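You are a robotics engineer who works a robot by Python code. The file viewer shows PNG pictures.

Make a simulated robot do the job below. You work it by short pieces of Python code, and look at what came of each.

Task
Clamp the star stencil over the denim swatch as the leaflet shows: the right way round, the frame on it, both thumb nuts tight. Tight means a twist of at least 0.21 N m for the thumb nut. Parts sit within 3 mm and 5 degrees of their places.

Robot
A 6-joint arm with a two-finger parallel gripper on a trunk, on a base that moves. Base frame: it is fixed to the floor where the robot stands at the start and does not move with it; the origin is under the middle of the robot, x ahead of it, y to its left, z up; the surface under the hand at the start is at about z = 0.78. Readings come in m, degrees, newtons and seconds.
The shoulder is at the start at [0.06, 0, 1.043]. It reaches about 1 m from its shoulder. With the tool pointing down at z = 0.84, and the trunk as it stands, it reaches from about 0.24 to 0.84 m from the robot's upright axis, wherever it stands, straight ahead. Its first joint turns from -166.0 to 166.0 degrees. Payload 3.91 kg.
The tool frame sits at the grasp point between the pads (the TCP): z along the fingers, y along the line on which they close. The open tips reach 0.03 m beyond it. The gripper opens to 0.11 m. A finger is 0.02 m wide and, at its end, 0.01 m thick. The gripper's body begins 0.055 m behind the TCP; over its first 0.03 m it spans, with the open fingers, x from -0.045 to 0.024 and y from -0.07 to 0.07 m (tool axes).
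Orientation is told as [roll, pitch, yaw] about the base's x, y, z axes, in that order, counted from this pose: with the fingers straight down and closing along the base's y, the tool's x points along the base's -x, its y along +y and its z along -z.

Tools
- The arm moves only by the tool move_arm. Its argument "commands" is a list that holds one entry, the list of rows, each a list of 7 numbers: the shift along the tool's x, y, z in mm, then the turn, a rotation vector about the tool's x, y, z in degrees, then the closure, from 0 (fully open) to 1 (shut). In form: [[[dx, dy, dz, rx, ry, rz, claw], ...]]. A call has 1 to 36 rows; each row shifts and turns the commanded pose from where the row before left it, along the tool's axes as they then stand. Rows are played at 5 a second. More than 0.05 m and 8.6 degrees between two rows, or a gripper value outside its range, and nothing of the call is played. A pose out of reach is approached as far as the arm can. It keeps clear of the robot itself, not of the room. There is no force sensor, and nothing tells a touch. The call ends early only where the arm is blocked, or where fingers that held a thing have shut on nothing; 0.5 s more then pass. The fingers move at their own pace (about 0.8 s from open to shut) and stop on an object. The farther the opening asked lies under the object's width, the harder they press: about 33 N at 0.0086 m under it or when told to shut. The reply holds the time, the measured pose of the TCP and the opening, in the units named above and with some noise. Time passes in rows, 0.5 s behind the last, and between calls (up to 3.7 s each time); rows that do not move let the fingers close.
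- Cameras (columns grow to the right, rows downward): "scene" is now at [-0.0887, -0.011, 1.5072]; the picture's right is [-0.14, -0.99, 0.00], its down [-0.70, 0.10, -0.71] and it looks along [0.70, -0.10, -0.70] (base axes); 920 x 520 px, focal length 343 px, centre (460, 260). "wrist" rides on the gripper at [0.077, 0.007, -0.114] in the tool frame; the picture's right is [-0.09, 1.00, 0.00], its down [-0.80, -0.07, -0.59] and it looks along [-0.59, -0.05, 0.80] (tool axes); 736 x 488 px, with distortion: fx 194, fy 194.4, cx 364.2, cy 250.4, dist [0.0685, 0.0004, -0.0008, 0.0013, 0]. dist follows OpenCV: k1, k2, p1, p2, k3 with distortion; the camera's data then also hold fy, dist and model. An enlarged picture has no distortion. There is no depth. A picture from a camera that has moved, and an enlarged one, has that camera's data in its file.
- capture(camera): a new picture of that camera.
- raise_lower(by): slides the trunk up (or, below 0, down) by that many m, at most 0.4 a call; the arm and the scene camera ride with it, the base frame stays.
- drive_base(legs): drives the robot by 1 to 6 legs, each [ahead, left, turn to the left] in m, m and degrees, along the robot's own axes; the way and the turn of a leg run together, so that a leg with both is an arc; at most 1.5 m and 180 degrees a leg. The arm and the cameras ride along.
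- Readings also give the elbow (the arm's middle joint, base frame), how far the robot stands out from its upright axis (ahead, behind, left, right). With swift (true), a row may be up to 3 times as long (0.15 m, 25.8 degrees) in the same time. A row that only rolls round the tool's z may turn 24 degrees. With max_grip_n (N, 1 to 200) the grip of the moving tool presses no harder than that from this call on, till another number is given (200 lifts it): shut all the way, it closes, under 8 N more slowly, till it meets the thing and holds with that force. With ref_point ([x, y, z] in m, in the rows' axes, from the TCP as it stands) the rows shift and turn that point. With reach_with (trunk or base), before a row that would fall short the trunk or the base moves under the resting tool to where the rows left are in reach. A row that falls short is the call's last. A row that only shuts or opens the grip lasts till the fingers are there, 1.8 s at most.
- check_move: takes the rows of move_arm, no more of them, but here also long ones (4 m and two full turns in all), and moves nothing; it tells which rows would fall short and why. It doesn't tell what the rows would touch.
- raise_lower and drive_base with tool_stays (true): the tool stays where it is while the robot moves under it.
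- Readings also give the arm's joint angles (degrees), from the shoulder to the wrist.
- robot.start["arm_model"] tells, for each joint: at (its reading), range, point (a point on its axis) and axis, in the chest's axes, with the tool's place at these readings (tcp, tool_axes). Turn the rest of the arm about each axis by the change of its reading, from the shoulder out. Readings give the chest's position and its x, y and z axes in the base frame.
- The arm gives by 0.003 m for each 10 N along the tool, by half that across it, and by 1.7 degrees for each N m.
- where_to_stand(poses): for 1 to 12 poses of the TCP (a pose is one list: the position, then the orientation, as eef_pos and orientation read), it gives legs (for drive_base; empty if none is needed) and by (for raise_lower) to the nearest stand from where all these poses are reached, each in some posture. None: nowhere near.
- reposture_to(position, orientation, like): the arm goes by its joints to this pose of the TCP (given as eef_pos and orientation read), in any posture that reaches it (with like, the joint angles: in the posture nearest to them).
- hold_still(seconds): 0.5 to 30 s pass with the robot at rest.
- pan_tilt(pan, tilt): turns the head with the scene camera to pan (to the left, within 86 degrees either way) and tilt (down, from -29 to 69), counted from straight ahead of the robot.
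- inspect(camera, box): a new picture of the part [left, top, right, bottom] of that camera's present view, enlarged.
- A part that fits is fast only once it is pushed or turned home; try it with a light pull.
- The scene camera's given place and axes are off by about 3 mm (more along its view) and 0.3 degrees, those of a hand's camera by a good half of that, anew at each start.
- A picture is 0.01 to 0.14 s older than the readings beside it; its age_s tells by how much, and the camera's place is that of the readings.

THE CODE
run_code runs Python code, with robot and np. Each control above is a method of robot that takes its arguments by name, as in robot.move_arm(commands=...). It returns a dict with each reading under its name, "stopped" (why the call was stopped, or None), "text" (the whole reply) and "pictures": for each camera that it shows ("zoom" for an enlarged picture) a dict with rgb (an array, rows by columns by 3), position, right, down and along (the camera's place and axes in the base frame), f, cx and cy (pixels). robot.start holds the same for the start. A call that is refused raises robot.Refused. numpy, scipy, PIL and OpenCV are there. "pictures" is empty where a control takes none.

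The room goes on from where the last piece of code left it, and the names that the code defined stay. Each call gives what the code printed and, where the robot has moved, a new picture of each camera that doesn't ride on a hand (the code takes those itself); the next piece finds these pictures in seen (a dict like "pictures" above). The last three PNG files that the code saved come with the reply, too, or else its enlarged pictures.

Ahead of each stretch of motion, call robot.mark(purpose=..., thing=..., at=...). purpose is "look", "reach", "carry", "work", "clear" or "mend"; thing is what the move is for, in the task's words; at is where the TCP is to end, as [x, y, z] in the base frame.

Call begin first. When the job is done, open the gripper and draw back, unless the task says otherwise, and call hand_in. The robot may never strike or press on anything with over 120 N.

Request:
begin()

```text
The code runs in /workdir/runs/start0.
time: 0.0
eef_pos: [0.4211, 0.127, 1.1255]
orientation: [0.0, -0.1, -0.1]
gripper_width: 0.1101
joint angles: [-29.1, 12.1, 0.0, 93.2, 0.0, 74.8, 29.1]
elbow: [0.0978, 0.0181, 1.4715]
trunk travel left (down, up): [-0.458, 0.082]
robot x, y, heading: [-0.0041, 0.0007, 0.1]
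stands out: [0.469, 0.28, 0.28, 0.28]
chest position: [-0.0017, -0.0002, 1.0425]
chest axes: [[1.0, 0.0, -0.0004], [0.0, 1.0, -0.0004], [0.0004, 0.0004, 1.0]]
head pan, tilt: [-8.2, 44.7]
at 0 s; pictures: scene
```

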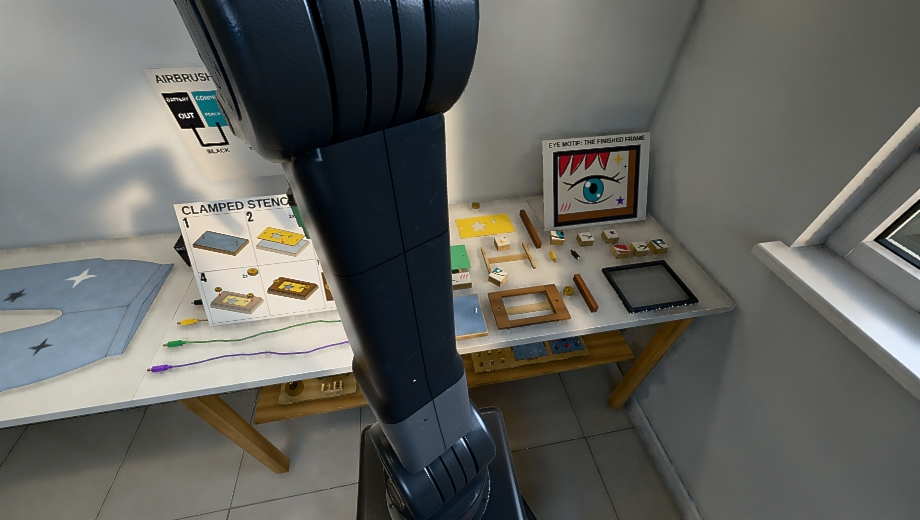

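```python
from PIL import Image
import json
print(robot.start['arm_model'])
print(robot.start.keys())
def sv(p,name,scale=1):
    im=Image.fromarray(p['rgb'])
    if scale!=1: im=im.resize((int(im.width*scale),int(im.height*scale)),Image.LANCZOS)
    im.save(name)
def info(p): print({k:(v.shape if k=='rgb' else v) for k,v in p.items()})
w0=robot.capture(camera='wrist')['pictures']['wrist']; info(w0); sv(w0,'w0.png',2)
z1=robot.inspect(camera='scene',box=[165,185,345,335])['pictures']['zoom']; info(z1); sv(z1,'z1.png')
z2=robot.inspect(camera='scene',box=[430,190,630,350])['pictures']['zoom']; info(z2); sv(z2,'z2.png')
```

```text
{'at': [-29.07, 12.08, 0.0, 93.16, 0.0, 74.76, 29.08], 'range': [[-164.0, 164.0], [-84.0, 118.0], [0.0, 0.0], [2.0, 152.0], [-164.0, 164.0], [-115.0, 115.0], [-172.0, 172.0]], 'point': [[0.0597, -0.0003, -0.1799], [0.0596, -0.0004, 0.0001], [0.0832, 0.0127, 0.1263], [0.0954, 0.0194, 0.4311], [0.1811, 0.0671, 0.3526], [0.4192, 0.125, 0.2884], [0.4192, 0.125, 0.2184]], 'axis': [[0.0004, 0.0004, -1.0], [-0.486, 0.874, 0.0002], [0.0, 0.0, 0.0], [-0.486, 0.874, 0.0002], [0.8434, 0.469, -0.2623], [-0.486, 0.874, 0.0001], [0.0004, 0.0003, -1.0]], 'slides': [False, False, False, False, False, False, False], 'tcp': [0.4192, 0.125, 0.0834], 'tool_axes': [[-1.0, 0.0, -0.0004], [0.0, 1.0, 0.0003], [0.0004, 0.0003, -1.0]]}
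dict_keys(['stopped', 'text', 'time', 'eef_pos', 'orientation', 'gripper_width', 'joint angles', 'elbow', 'trunk travel left (down, up)', 'robot x, y, heading', 'stands out', 'chest position', 'chest axes', 'head pan, tilt', 'pictures', 'arm_model'])
{'position': array([0.3422, 0.1339, 1.2411]), 'right': array([ 8.89e-02,  9.96e-01, -1.00e-04]), 'down': array([ 0.8019, -0.0715,  0.5931]), 'along': array([ 0.5908, -0.0528, -0.8051]), 'f': 194.0, 'cx': 364.2, 'cy': 250.4, 'fy': 194.4, 'dist': array([ 0.0685,  0.0004, -0.0008,  0.0013,  0.    ]), 'model': 'radial', 'age_s': 0.025, 'rgb': (488, 736, 3)}
{'position': array([-0.0887, -0.011 ,  1.5072]), 'right': array([-1.423e-01, -9.898e-01,  4.000e-04]), 'down': array([-0.6966,  0.0998, -0.7105]), 'along': array([ 0.7032, -0.1014, -0.7037]), 'f': 1190.1, 'cx': 1170.7, 'cy': 260.0, 'age_s': 0.032, 'rgb': (520, 920, 3)}
{'position': array([-0.0887, -0.011 ,  1.5072]), 'right': array([-1.423e-01, -9.898e-01,  4.000e-04]), 'down': array([-0.6966,  0.0998, -0.7105]), 'along': array([ 0.7032, -0.1014, -0.7037]), 'f': 1115.7, 'cx': 232.5, 'cy': 227.5, 'age_s': 0.032, 'rgb': (520, 920, 3)}
at 0 s; pictures: w0.png, z1.png, z2.png
```

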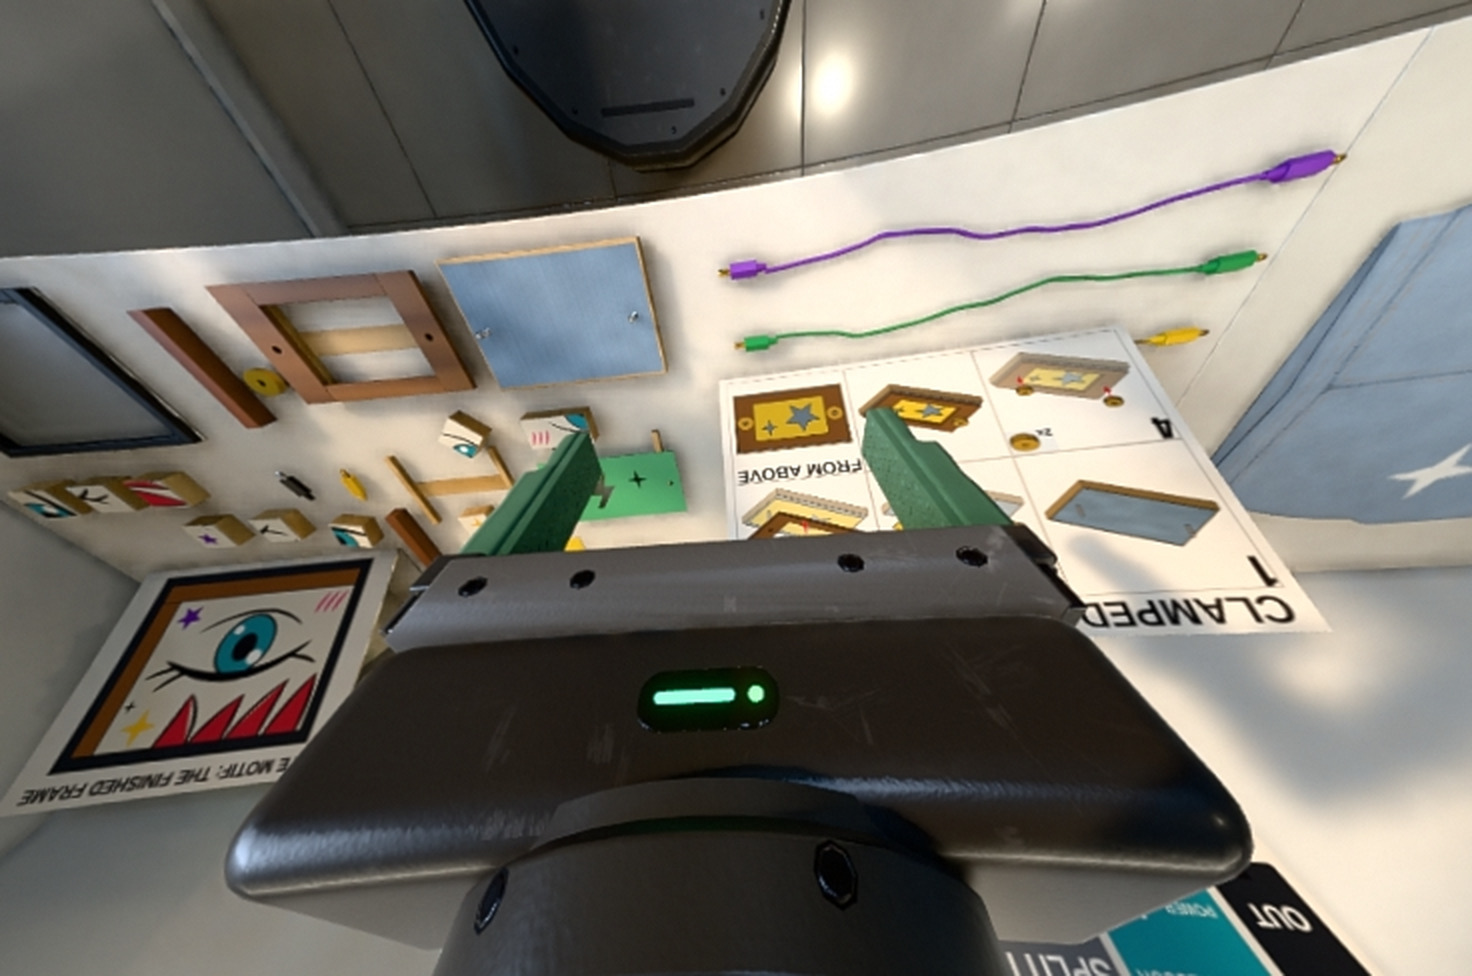

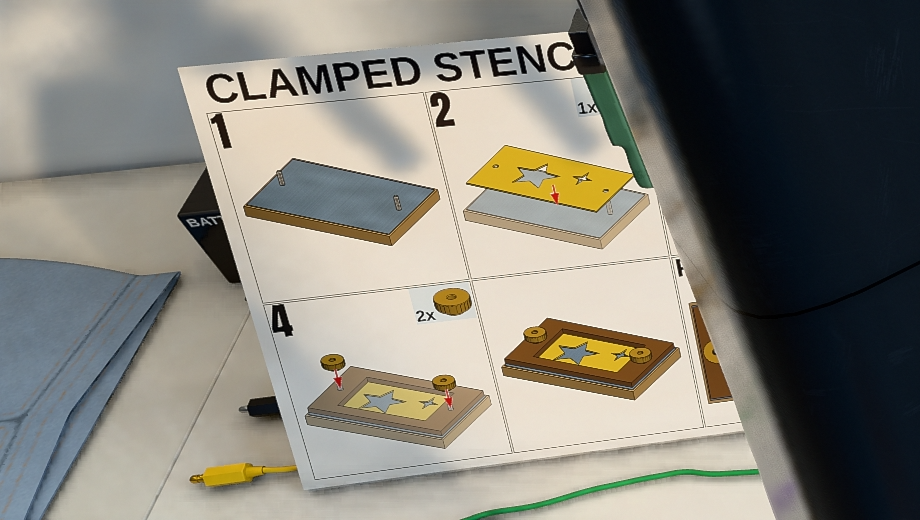

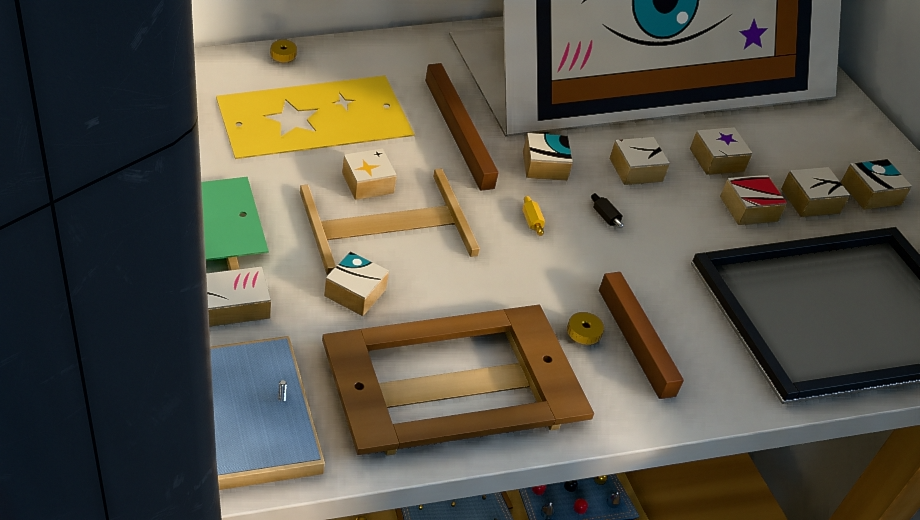

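```python
def zoom(cam,box,name=None):
    p=robot.inspect(camera=cam,box=box)['pictures']['zoom']
    if name: sv(p,name)
    return p
s0=robot.start['pictures']['scene']
za=zoom('scene',[440,195,540,255],'za.png'); info(za)
zb=zoom('scene',[450,275,600,345],'zb.png'); info(zb)
zc=zoom('wrist',[350,160,510,280]); info(zc)
Image.fromarray(zc['rgb']).rotate(180).resize((1472,976),Image.LANCZOS).save('zc.png')
```

```text
{'position': array([-0.0887, -0.011 ,  1.5072]), 'right': array([-1.423e-01, -9.898e-01,  4.000e-04]), 'down': array([-0.6966,  0.0998, -0.7105]), 'along': array([ 0.7032, -0.1014, -0.7037]), 'f': 2975.3, 'cx': 200.0, 'cy': 563.3, 'age_s': 0.032, 'rgb': (520, 920, 3)}
{'position': array([-0.0887, -0.011 ,  1.5072]), 'right': array([-1.423e-01, -9.898e-01,  4.000e-04]), 'down': array([-0.6966,  0.0998, -0.7105]), 'along': array([ 0.7032, -0.1014, -0.7037]), 'f': 2105.6, 'cx': 61.3, 'cy': -46.7, 'age_s': 0.032, 'rgb': (520, 920, 3)}
{'position': array([0.3422, 0.1339, 1.2411]), 'right': array([ 8.89e-02,  9.96e-01, -1.00e-04]), 'down': array([ 0.8019, -0.0715,  0.5931]), 'along': array([ 0.5908, -0.0528, -0.8051]), 'f': 797.4, 'cx': 108.9, 'cy': 365.1, 'age_s': 0.025, 'rgb': (486, 736, 3)}
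at 0 s; pictures: za.png, zb.png, zc.png
```

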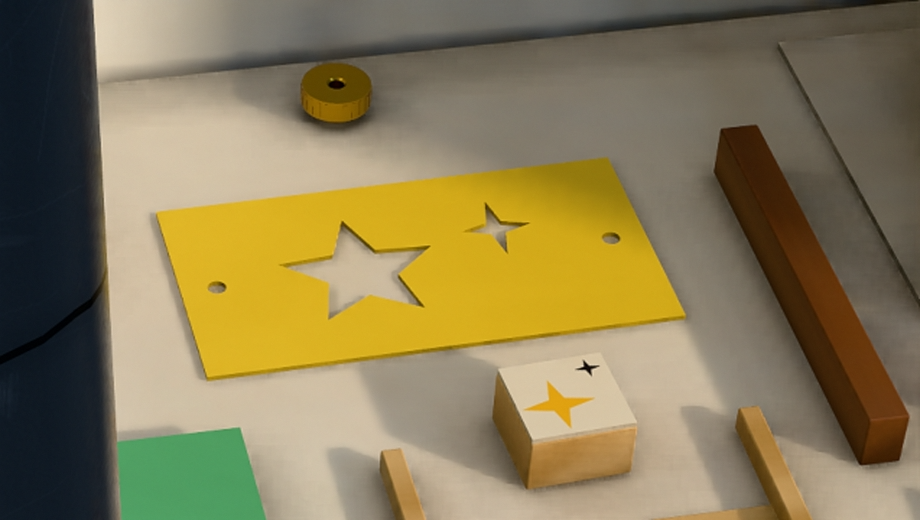

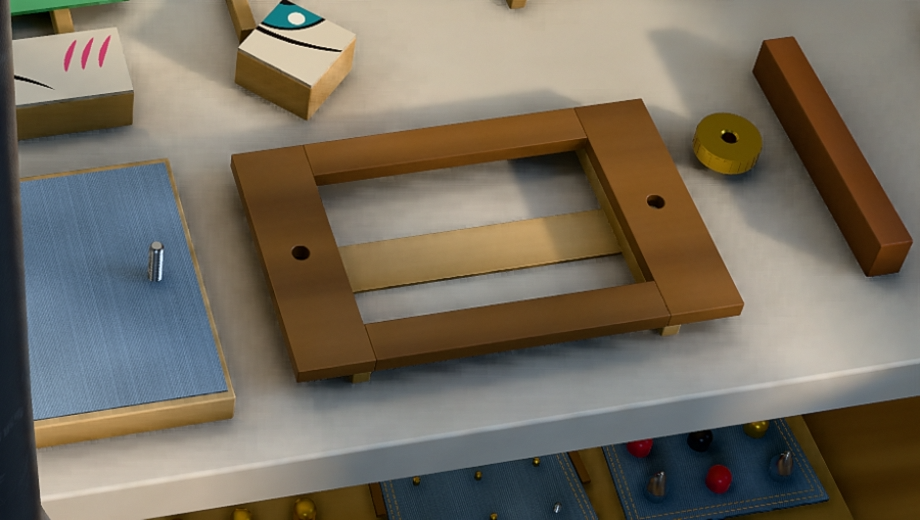

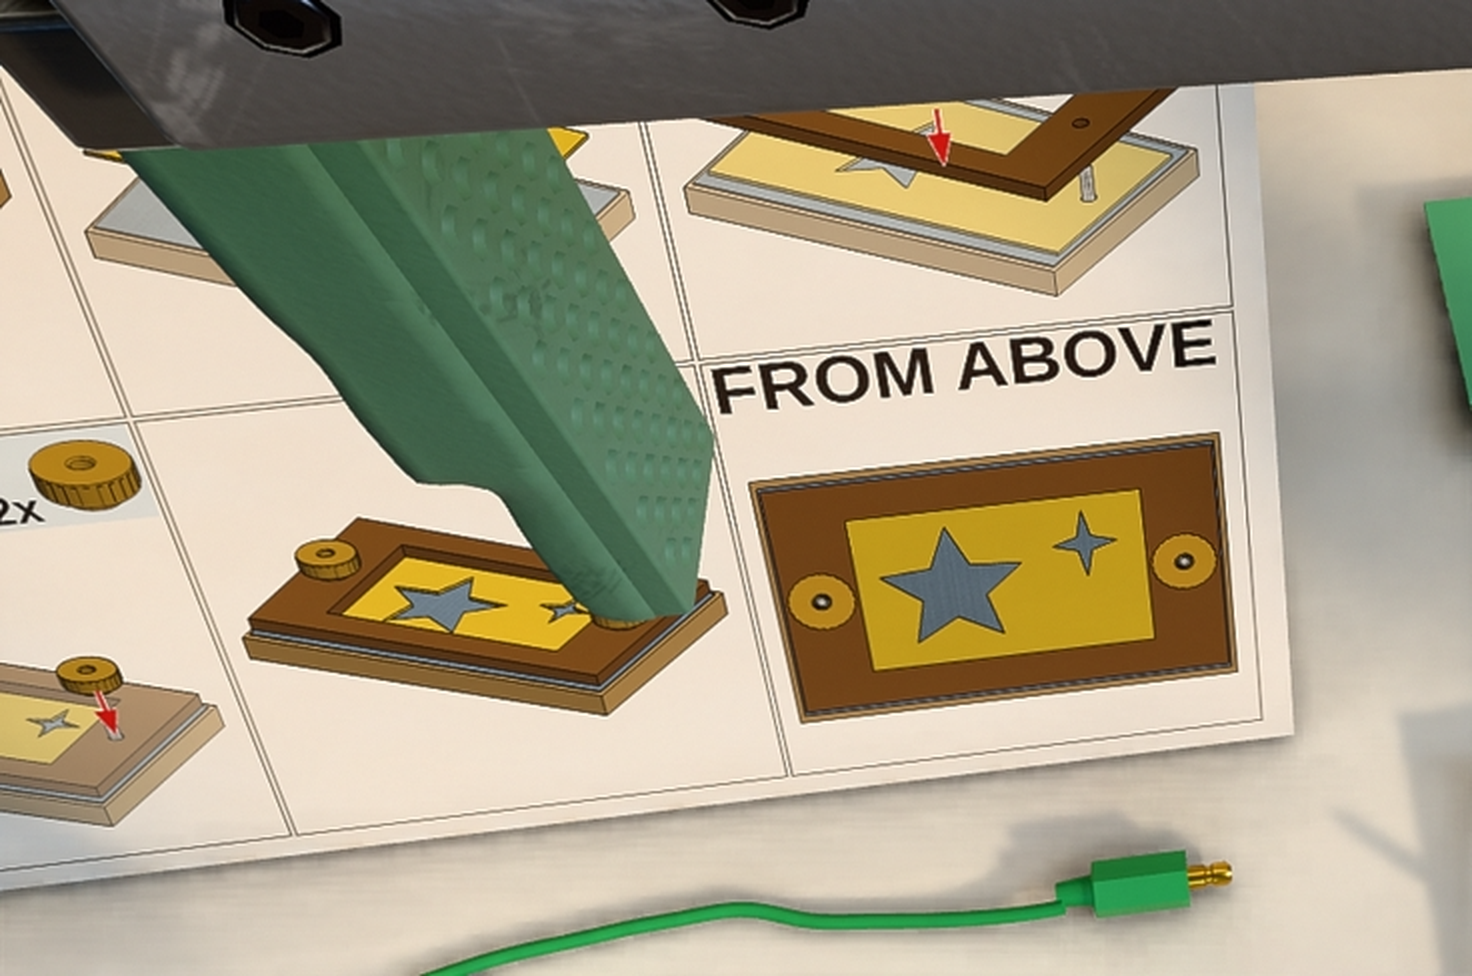

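```python
wa=zoom('wrist',[210,105,345,205]); info(wa); sv(wa,'wa.png',2)
wb=zoom('wrist',[90,120,245,220]); info(wb); sv(wb,'wb.png',2)
wc=zoom('wrist',[170,190,360,300]); info(wc); sv(wc,'wc.png',2)
```

```text
{'position': array([0.3422, 0.1339, 1.2411]), 'right': array([ 8.89e-02,  9.96e-01, -1.00e-04]), 'down': array([ 0.8019, -0.0715,  0.5931]), 'along': array([ 0.5908, -0.0528, -0.8051]), 'f': 978.9, 'cx': 788.6, 'cy': 705.4, 'age_s': 0.025, 'rgb': (486, 736, 3)}
{'position': array([0.3422, 0.1339, 1.2411]), 'right': array([ 8.89e-02,  9.96e-01, -1.00e-04]), 'down': array([ 0.8019, -0.0715,  0.5931]), 'along': array([ 0.5908, -0.0528, -0.8051]), 'f': 976.6, 'cx': 1276.1, 'cy': 622.7, 'age_s': 0.025, 'rgb': (486, 736, 3)}
{'position': array([0.3422, 0.1339, 1.2411]), 'right': array([ 8.89e-02,  9.96e-01, -1.00e-04]), 'down': array([ 0.8019, -0.0715,  0.5931]), 'along': array([ 0.5908, -0.0528, -0.8051]), 'f': 795.9, 'cx': 752.9, 'cy': 264.5, 'age_s': 0.025, 'rgb': (486, 736, 3)}
at 0 s; pictures: wa.png, wb.png, wc.png
```

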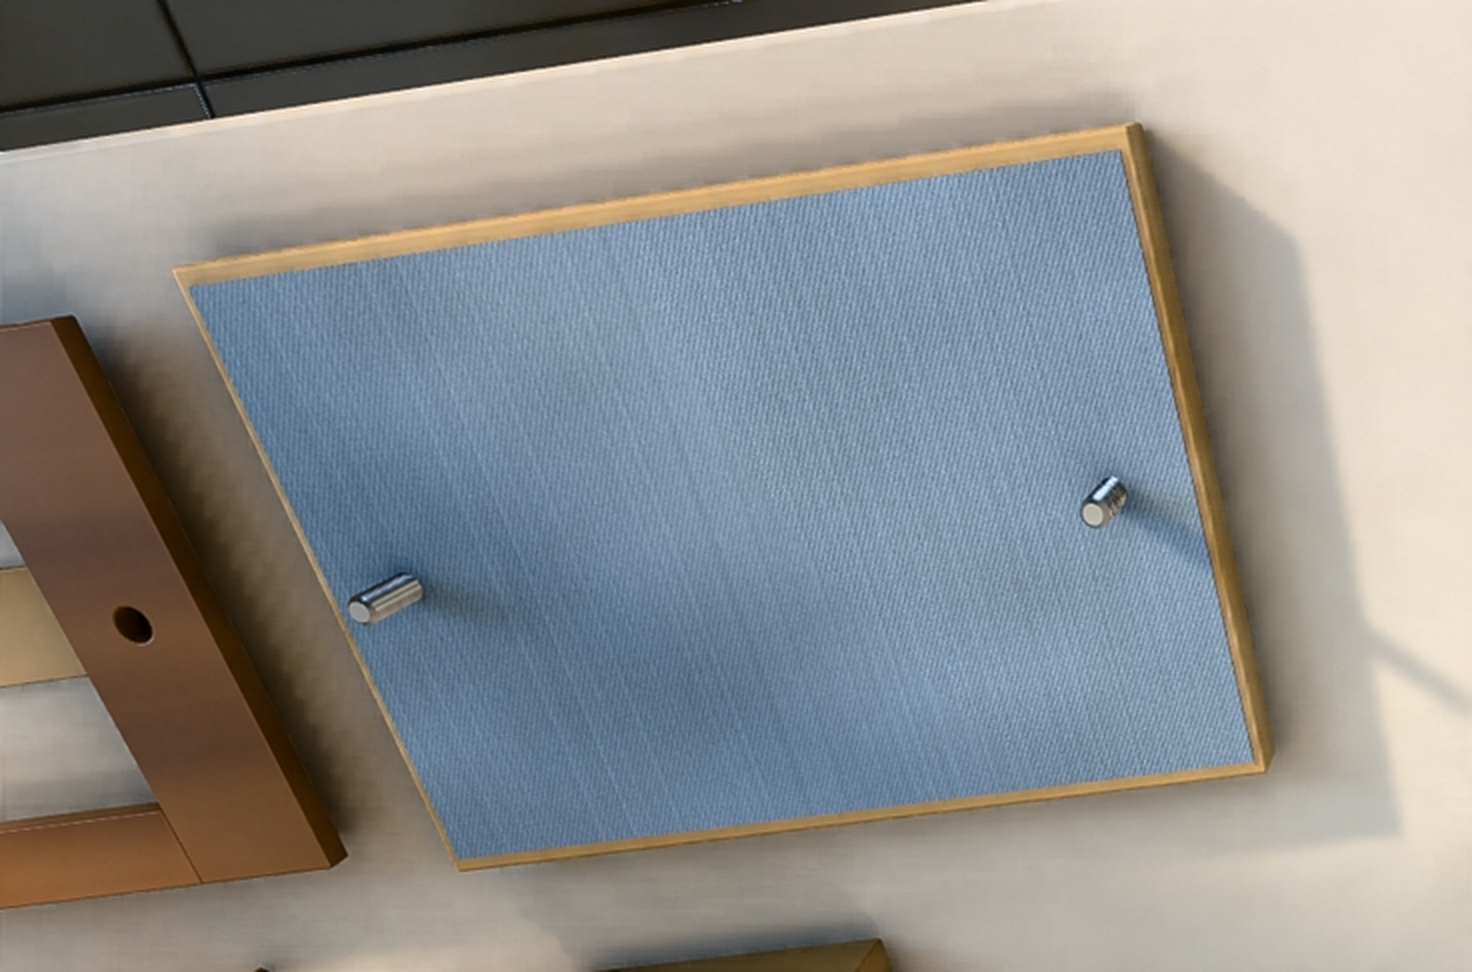

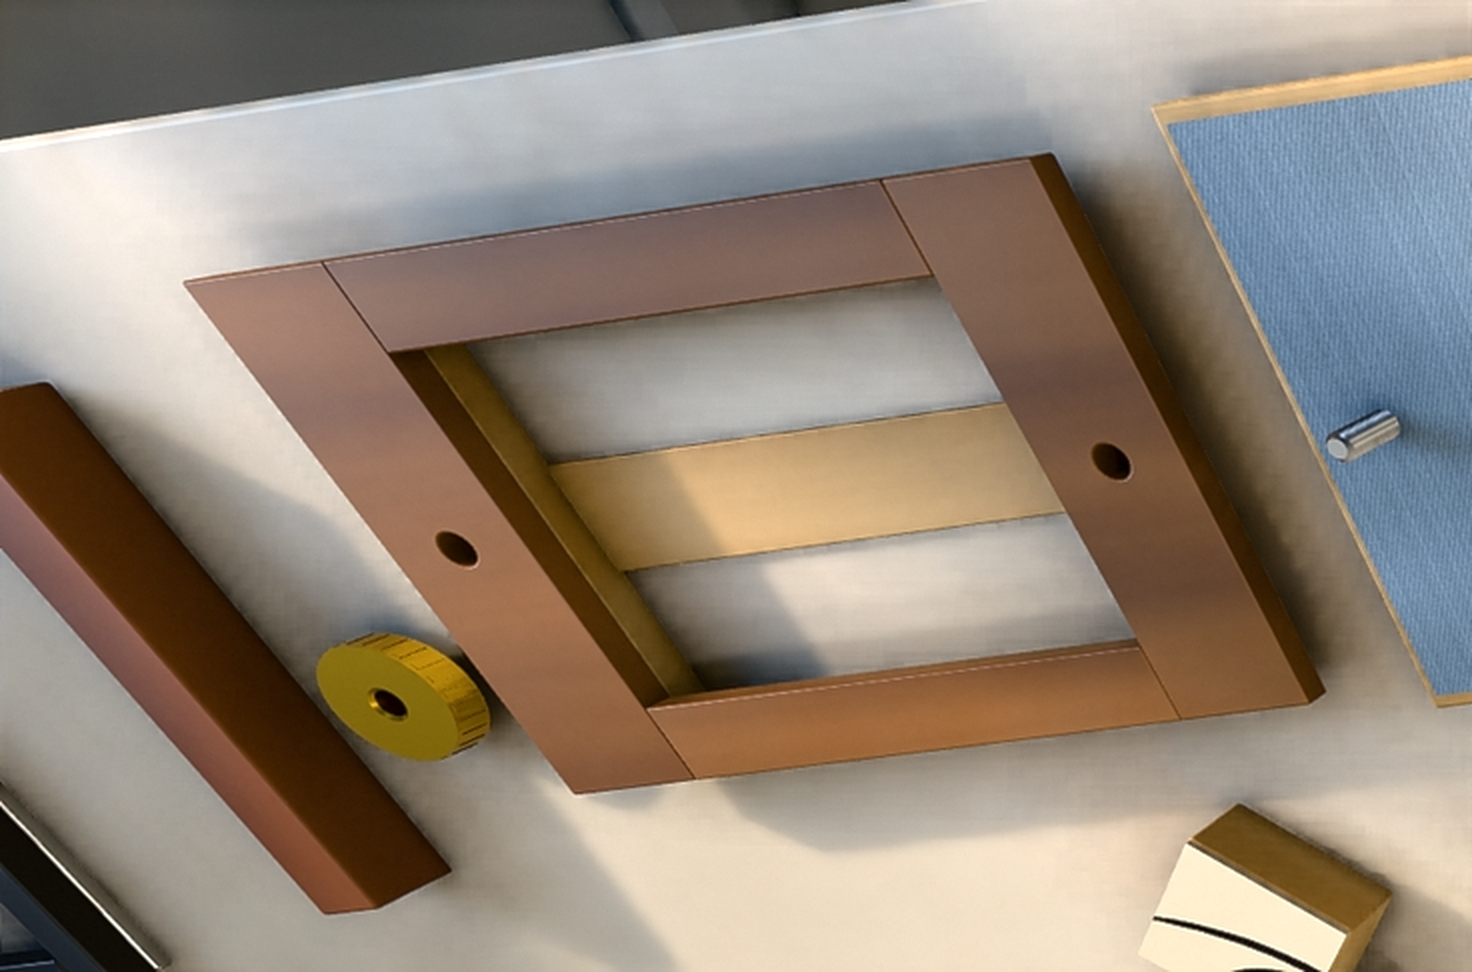

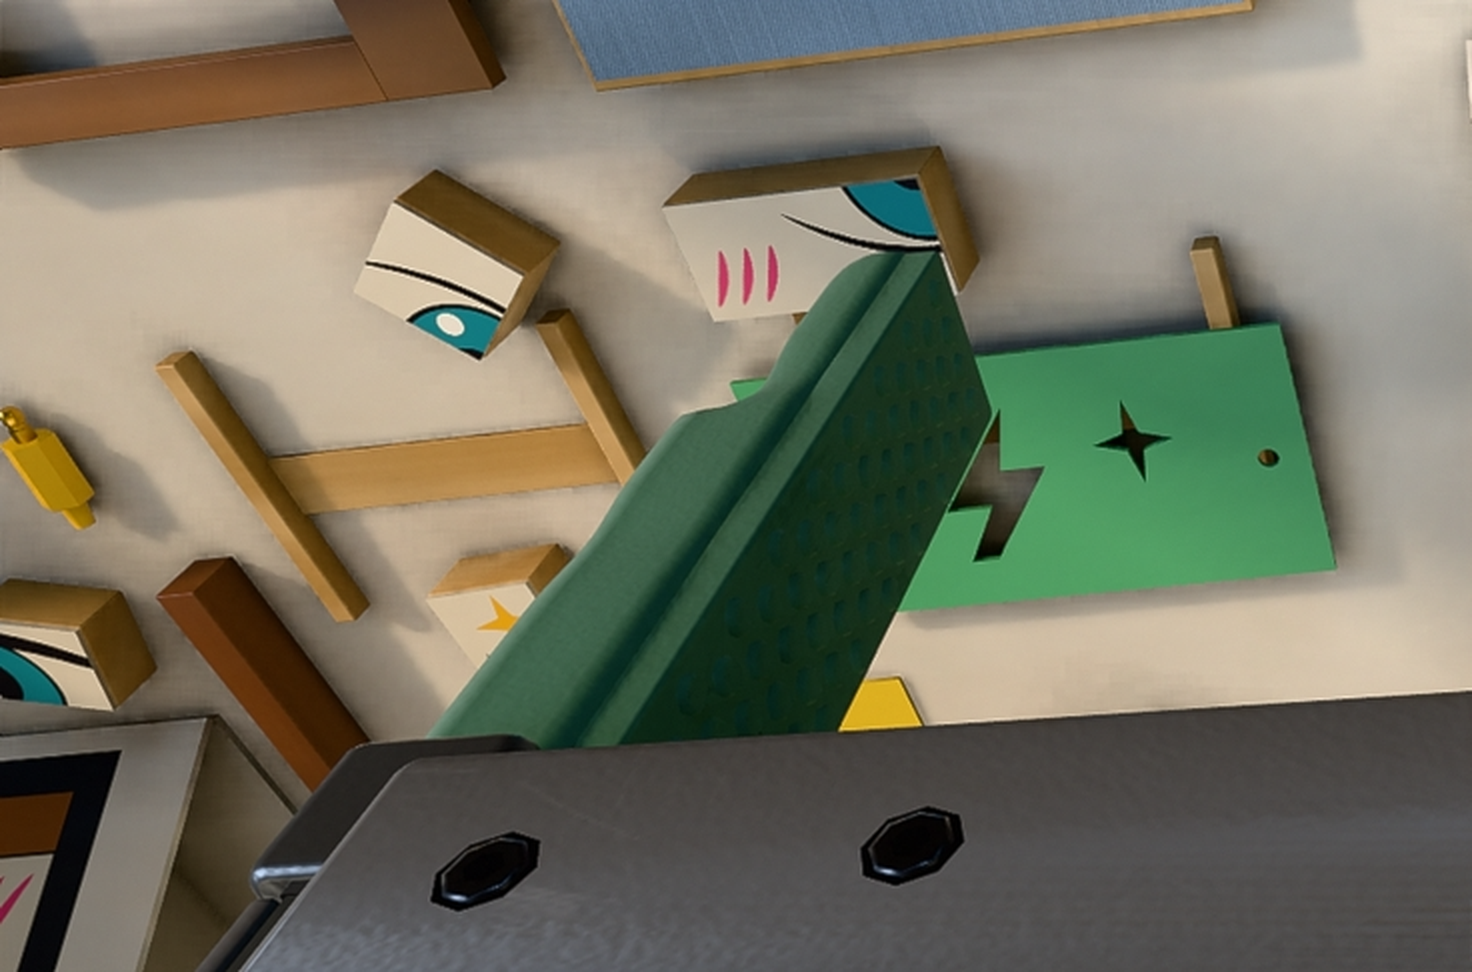

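```python
import cv2
from scipy.spatial.transform import Rotation as Rot
np.set_printoptions(precision=4,suppress=True,linewidth=150)
def ray(p,u,v,s=1):
    # u,v in coordinates of picture saved at scale s
    u=(u+0.5)/s-0.5; v=(v+0.5)/s-0.5
    if 'dist' in p:
        K=np.array([[p['f'],0,p['cx']],[0,p['fy'],p['cy']],[0,0,1]])
        x,y=cv2.undistortPoints(np.array([[[u,v]]],float),K,np.array(p['dist']))[0,0]
    else:
        x=(u-p['cx'])/p['f']; y=(v-p['cy'])/p['f']
    d=p['along']+x*p['right']+y*p['down']
    return np.array(p['position']),d/np.linalg.norm(d)
def onz(p,u,v,z,s=1):
    o,d=ray(p,u,v,s); return o+d*(z-o[2])/d[2]
def tri(*rs):
    A=np.zeros((3,3));b=np.zeros(3)
    for o,d in rs:
        M=np.eye(3)-np.outer(d,d);A+=M;b+=M@o
    x=np.linalg.solve(A,b)
    return x,[round(float(np.linalg.norm(np.cross(x-o,d)))*1000,2) for o,d in rs]
def proj(p,X,s=1):
    d=np.array(X)-p['position']; x=d@p['right']/(d@p['along']); y=d@p['down']/(d@p['along'])
    if 'dist' in p:
        K=np.array([[p['f'],0,p['cx']],[0,p['fy'],p['cy']],[0,0,1]])
        uv=cv2.projectPoints(np.array([[x,y,1.]]),np.zeros(3),np.zeros(3),K,np.array(p['dist']))[0][0,0]
    else: uv=np.array([p['cx']+p['f']*x,p['cy']+p['f']*y])
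    return (uv+0.5)*s-0.5
pairs={'frame holeL':((301,253),(1111,461)),'frame holeR':((656,202),(457,549)),
'frame nearL':((297,373),(1028,157)),'frame nearR':((744,304),(185,284)),'frame farL':((231,155),(1309,703)),'frame farR':((641,98),(575,794)),
'studR top':((156,245),(1337,449)),'nut top':((729,136),(388,703)),'board farR':((167,159),(1436,707)),'board nearR':((234,400),(1153,108)),'denim nearR':((226,391),(1168,124)),'denim farR':((163,163),(1436,696)),
'bar far top L':((794,37),(380,908)),}
for k,(a,b) in pairs.items(): print(k,*tri(ray(zb,*a),ray(wb,*b,2)))
print('stencil nearL',*tri(ray(za,207,377),ray(wc,898,680,2)))
print('blk bottom',*tri(ray(zb,307,119),ray(wb,1239,804,2)))
for z in (0.78,0.782):
    c=[onz(za,*uv,z) for uv in [(207,377),(685,316),(608,158),(157,212),(217,287),(611,238)]]
    print(np.array(c)); print([np.linalg.norm(c[i]-c[(i+1)%4]) for i in range(4)],np.linalg.norm(c[4]-c[5]))
```

```text
frame holeL [ 0.4278 -0.1867  0.8003] [0.17, 0.17]
frame holeR [ 0.4333 -0.3428  0.7991] [0.17, 0.17]
frame nearL [ 0.3707 -0.1724  0.8   ] [0.66, 0.66]
frame nearR [ 0.3779 -0.3608  0.7982] [0.16, 0.16]
frame farL [ 0.483  -0.1681  0.8016] [0.29, 0.29]
frame farR [ 0.4901 -0.3558  0.7999] [0.36, 0.36]
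studR top [ 0.4257 -0.1244  0.8203] [0.35, 0.35]
nut top [ 0.4662 -0.3885  0.7959] [0.51, 0.51]
board farR [ 0.4875 -0.1409  0.7985] [0.48, 0.48]
board nearR [ 0.365  -0.1461  0.7954] [0.8, 0.8]
denim nearR [ 0.3678 -0.1432  0.7978] [0.63, 0.63]
denim farR [ 0.4842 -0.1386  0.8003] [0.63, 0.63]
bar far top L [ 0.5205 -0.441   0.7903] [3.42, 3.42]
stencil nearL [ 0.7222 -0.1305  0.7912] [0.05, 0.05]
blk bottom [ 0.5123 -0.2098  0.7844] [0.16, 0.16]
[[ 0.7348 -0.1323  0.78  ]
 [ 0.7438 -0.3168  0.78  ]
 [ 0.8443 -0.3114  0.78  ]
 [ 0.8352 -0.127   0.78  ]
 [ 0.786  -0.1436  0.78  ]
 [ 0.7939 -0.3003  0.78  ]]
[np.float64(0.18468196069973283), np.float64(0.10062636461659319), np.float64(0.18465519858334428), np.float64(0.10060951230904096)] 0.15686854320256896
[[ 0.7325 -0.132   0.782 ]
 [ 0.7415 -0.3159  0.782 ]
 [ 0.8417 -0.3106  0.782 ]
 [ 0.8327 -0.1267  0.782 ]
 [ 0.7836 -0.1433  0.782 ]
 [ 0.7914 -0.2995  0.782 ]]
[np.float64(0.18417403451519015), np.float64(0.10034961443887985), np.float64(0.18414734600198196), np.float64(0.10033280847980834)] 0.1564371115655982
at 0 s; pictures: none, as the robot has not moved
```

```python
r=robot.capture(camera='wrist'); print(r['text']); print(r.keys())
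for i in range(4):
    r=robot.capture(camera='wrist'); p=r['pictures']['wrist']; print(r.get('eef_pos'),r.get('orientation'),r.get('joint angles'),p['position'],p['along'],p['right'])
nutF=onz(za,336,82,0.795); print('far nut',nutF)
print('back edge',onz(za,110,82,0.78),onz(za,780,20,0.78))
print('front edge',onz(s0,0,420,0.78),onz(s0,350,367,0.78),onz(s0,460,349,0.78),onz(s0,736,307,0.78))
print('leg feet',onz(s0,285,472,0),onz(s0,615,408,0))
for z in (0.2,0.3,0.4,0.5): print('shelf',z,onz(s0,255,422,z),onz(s0,633,358,z))
print('skirting',onz(s0,630,420,0),onz(s0,690,519,0))
poses=[[0.787,-0.221,0.81,0,0,-87],[nutF[0],nutF[1],0.812,0,0,0],[0.4257,-0.1244,0.84,0,0,0],[0.42,0.031,0.84,0,0,0],[0.466,-0.3885,0.812,0,0,90]]
print(robot.where_to_stand(poses=poses)['text'])
zd=zoom('scene',[160,330,720,520],'zd.png')
ze=zoom('scene',[440,120,760,330],'ze.png')
zf=zoom('wrist',[200,0,500,130],'zf.png')
```

```text
taken
dict_keys(['stopped', 'text', 'taken', 'pictures'])
None None None [0.3422 0.1339 1.2411] [ 0.5908 -0.0528 -0.8051] [ 0.0889  0.996  -0.0001]
None None None [0.3422 0.1339 1.2411] [ 0.5908 -0.0528 -0.8051] [ 0.0889  0.996  -0.0001]
None None None [0.3422 0.1339 1.2411] [ 0.5908 -0.0528 -0.8051] [ 0.0889  0.996  -0.0001]
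None None None [0.3422 0.1339 1.2411] [ 0.5908 -0.0528 -0.8051] [ 0.0889  0.996  -0.0001]
far nut [ 0.8904 -0.2079  0.795 ]
back edge [ 0.9243 -0.1192  0.78  ] [ 0.9284 -0.4071  0.78  ]
front edge [0.3111 0.882  0.78  ] [0.3292 0.183  0.78  ] [ 0.3393 -0.0729  0.78  ] [ 0.3595 -0.8134  0.78  ]
leg feet [0.3671 0.6021 0.    ] [ 0.4167 -0.7651  0.    ]
shelf 0.2 [0.4892 0.6642 0.2   ] [ 0.5353 -0.8356  0.2   ]
shelf 0.3 [0.445  0.6125 0.3   ] [ 0.4876 -0.7725  0.3   ]
shelf 0.4 [0.4008 0.5609 0.4   ] [ 0.4398 -0.7094  0.4   ]
shelf 0.5 [0.3566 0.5092 0.5   ] [ 0.3921 -0.6463  0.5   ]
skirting [ 0.3601 -0.805  -0.    ] [ 0.0114 -0.8491  0.    ]
legs: [[0.225, -0.15, 0.0]]
by: -0.2
at 0 s; pictures: scene, zd.png, ze.png, zf.png
```

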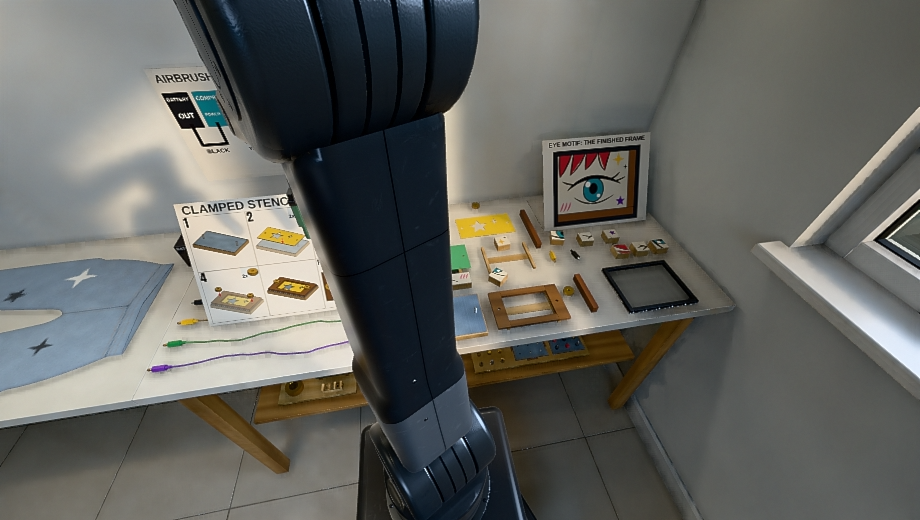

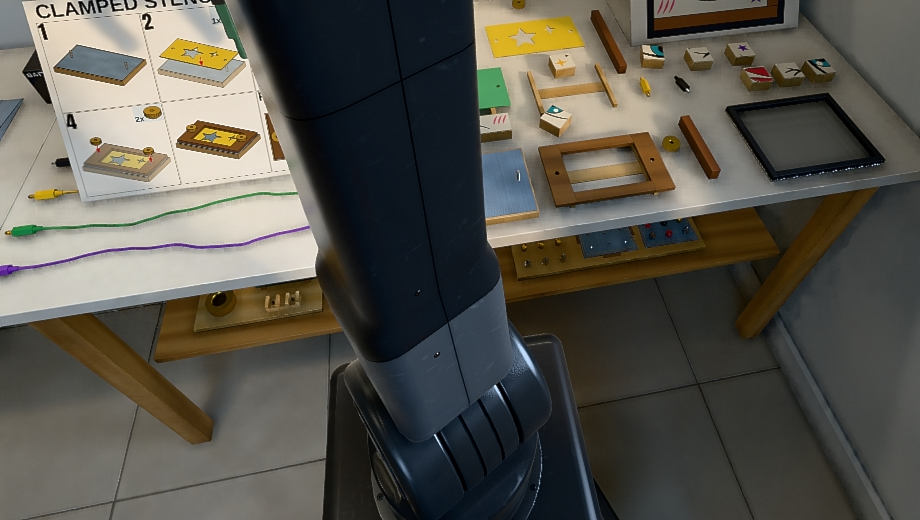

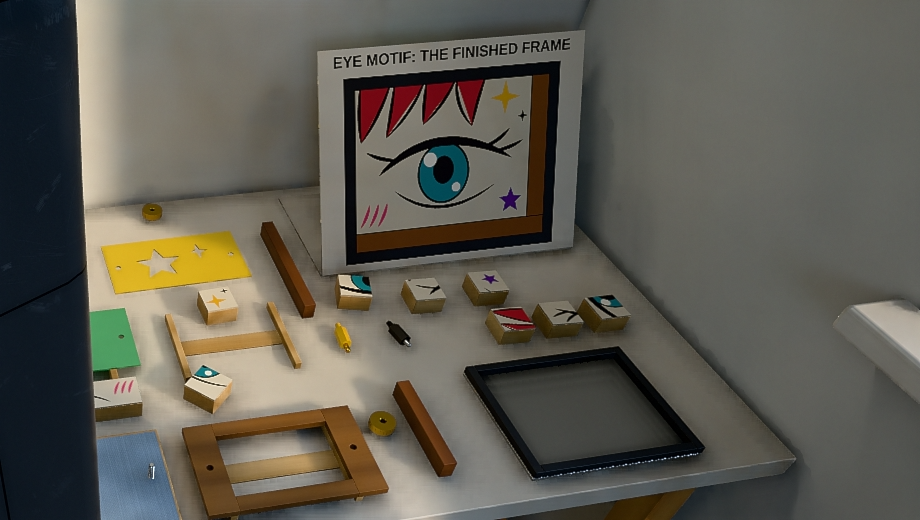

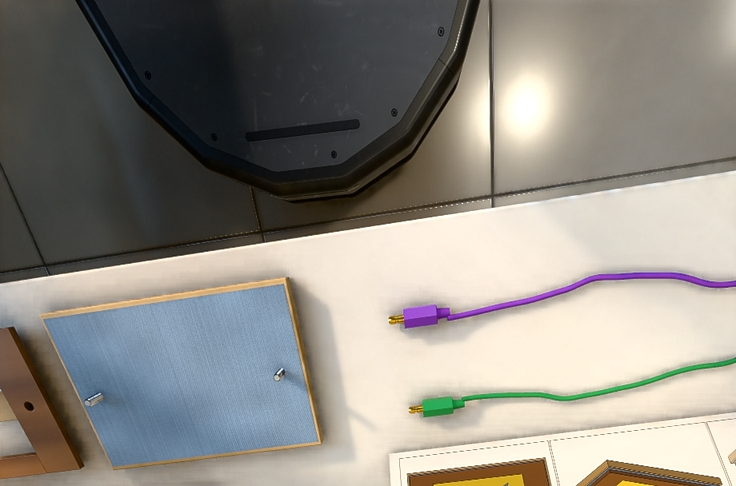

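```python
zp0=zoom('scene',[135,60,255,160],'zp0.png')
robot.mark(purpose='reach',thing='star stencil',at=[0.49,-0.073,1.125])
r=robot.drive_base(legs=[[0.07,-0.20,0]]); print(r['text'])
s1=robot.capture(camera='scene')['pictures']['scene']; info(s1)
w1=robot.capture(camera='wrist')['pictures']['wrist']; info(w1); sv(w1,'w1.png',2)
```

```text
time: 1.8
eef_pos: [0.4903, -0.0709, 1.1265]
orientation: [-0.1, -0.1, -0.1]
gripper_width: 0.1101
joint angles: [-29.1, 12.2, 0.0, 93.1, 0.0, 74.8, 29.1]
elbow: [0.1659, -0.181, 1.4749]
trunk travel left (down, up): [-0.458, 0.082]
robot x, y, heading: [0.0692, -0.202, -0.1]
stands out: [0.469, 0.28, 0.28, 0.28]
chest position: [0.0709, -0.1982, 1.043]
chest axes: [[1.0, 0.0002, -0.0001], [-0.0002, 1.0, -0.001], [0.0001, 0.001, 1.0]]
head pan, tilt: [-8.2, 44.7]
{'position': array([-0.0194, -0.2088,  1.5072]), 'right': array([-0.142 , -0.9899,  0.0011]), 'down': array([-0.6964,  0.0991, -0.7107]), 'along': array([ 0.7034, -0.1016, -0.7034]), 'f': 343.3, 'cx': 460.0, 'cy': 260.0, 'age_s': 0.042, 'rgb': (520, 920, 3)}
{'position': array([ 0.4124, -0.064 ,  1.24  ]), 'right': array([ 0.088 ,  0.9962, -0.0015]), 'down': array([ 0.8012, -0.0699,  0.5944]), 'along': array([ 0.5919, -0.0536, -0.8042]), 'f': 194.0, 'cx': 364.2, 'cy': 250.4, 'fy': 194.4, 'dist': array([ 0.0685,  0.0004, -0.0008,  0.0013,  0.    ]), 'model': 'radial', 'age_s': 0.036, 'rgb': (488, 736, 3)}
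at 2 s; pictures: scene, zp0.png, w1.png
```

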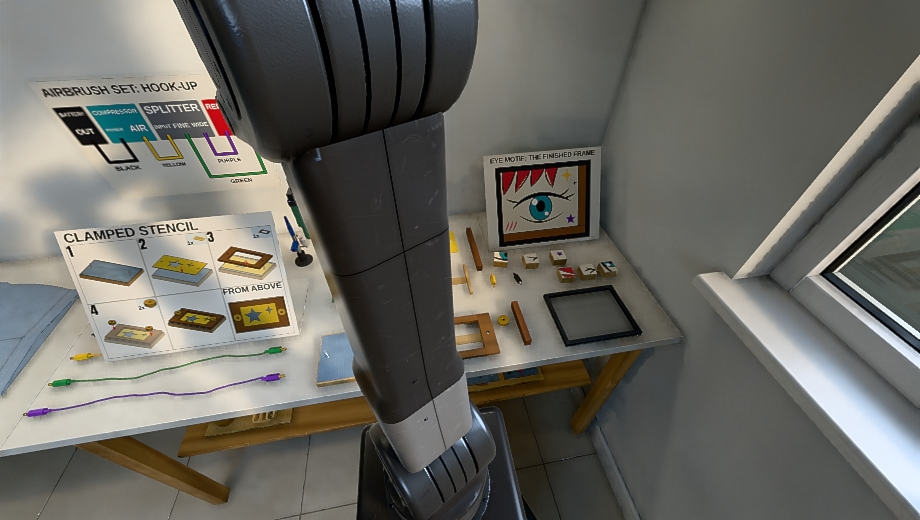

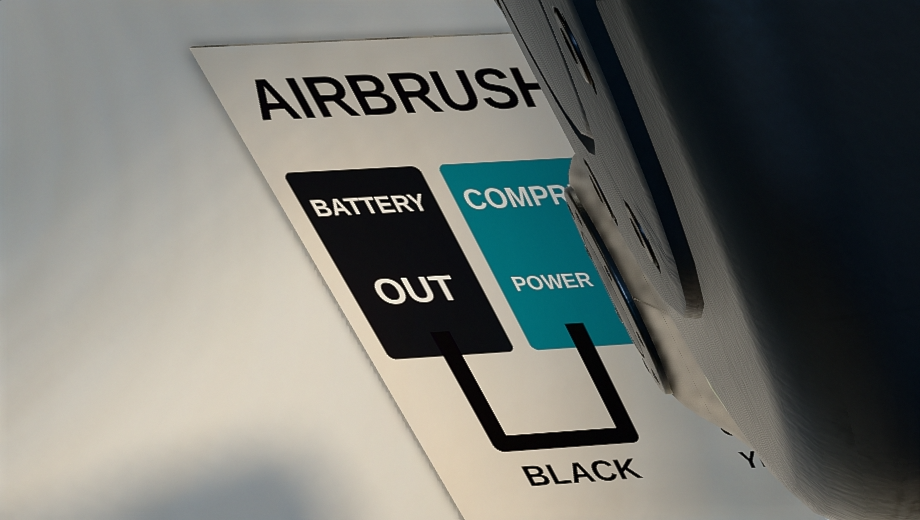

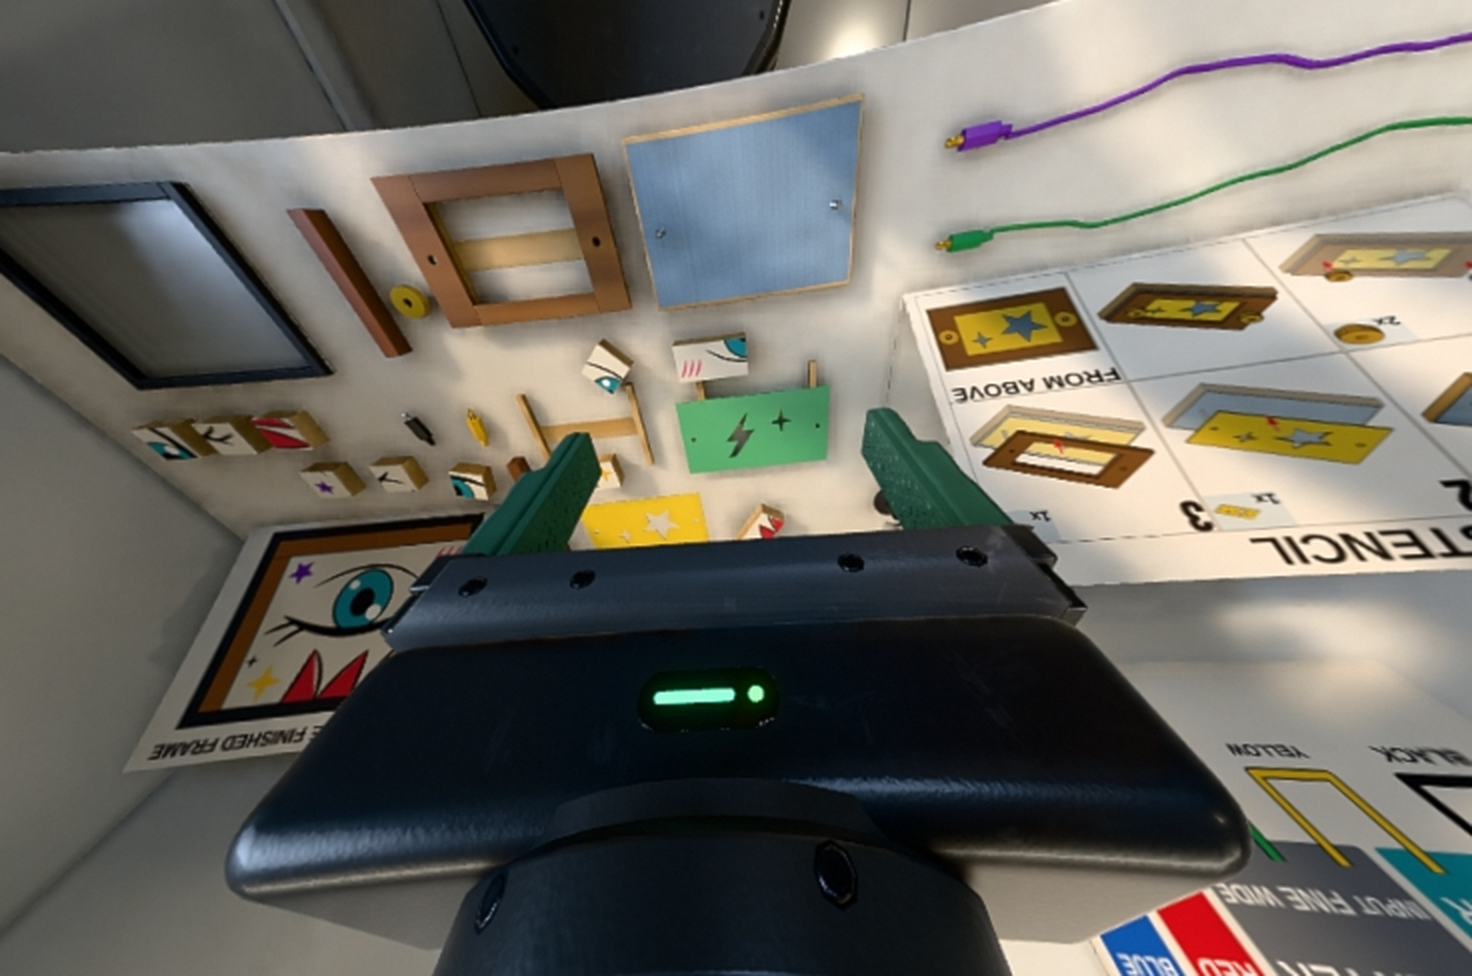

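```python
zl=zoom('scene',[45,205,320,370],None); sv(zl,'zl.png',1.6)
zp1=zoom('scene',[20,70,200,180],'zp1.png')
wa1=zoom('wrist',[300,40,445,165]); sv(wa1,'wa1.png',2)
wb1=zoom('wrist',[170,65,330,180]); 
wc1=zoom('wrist',[270,160,430,280]);
```

```text
at 2 s; pictures: zl.png, zp1.png, wa1.png
```

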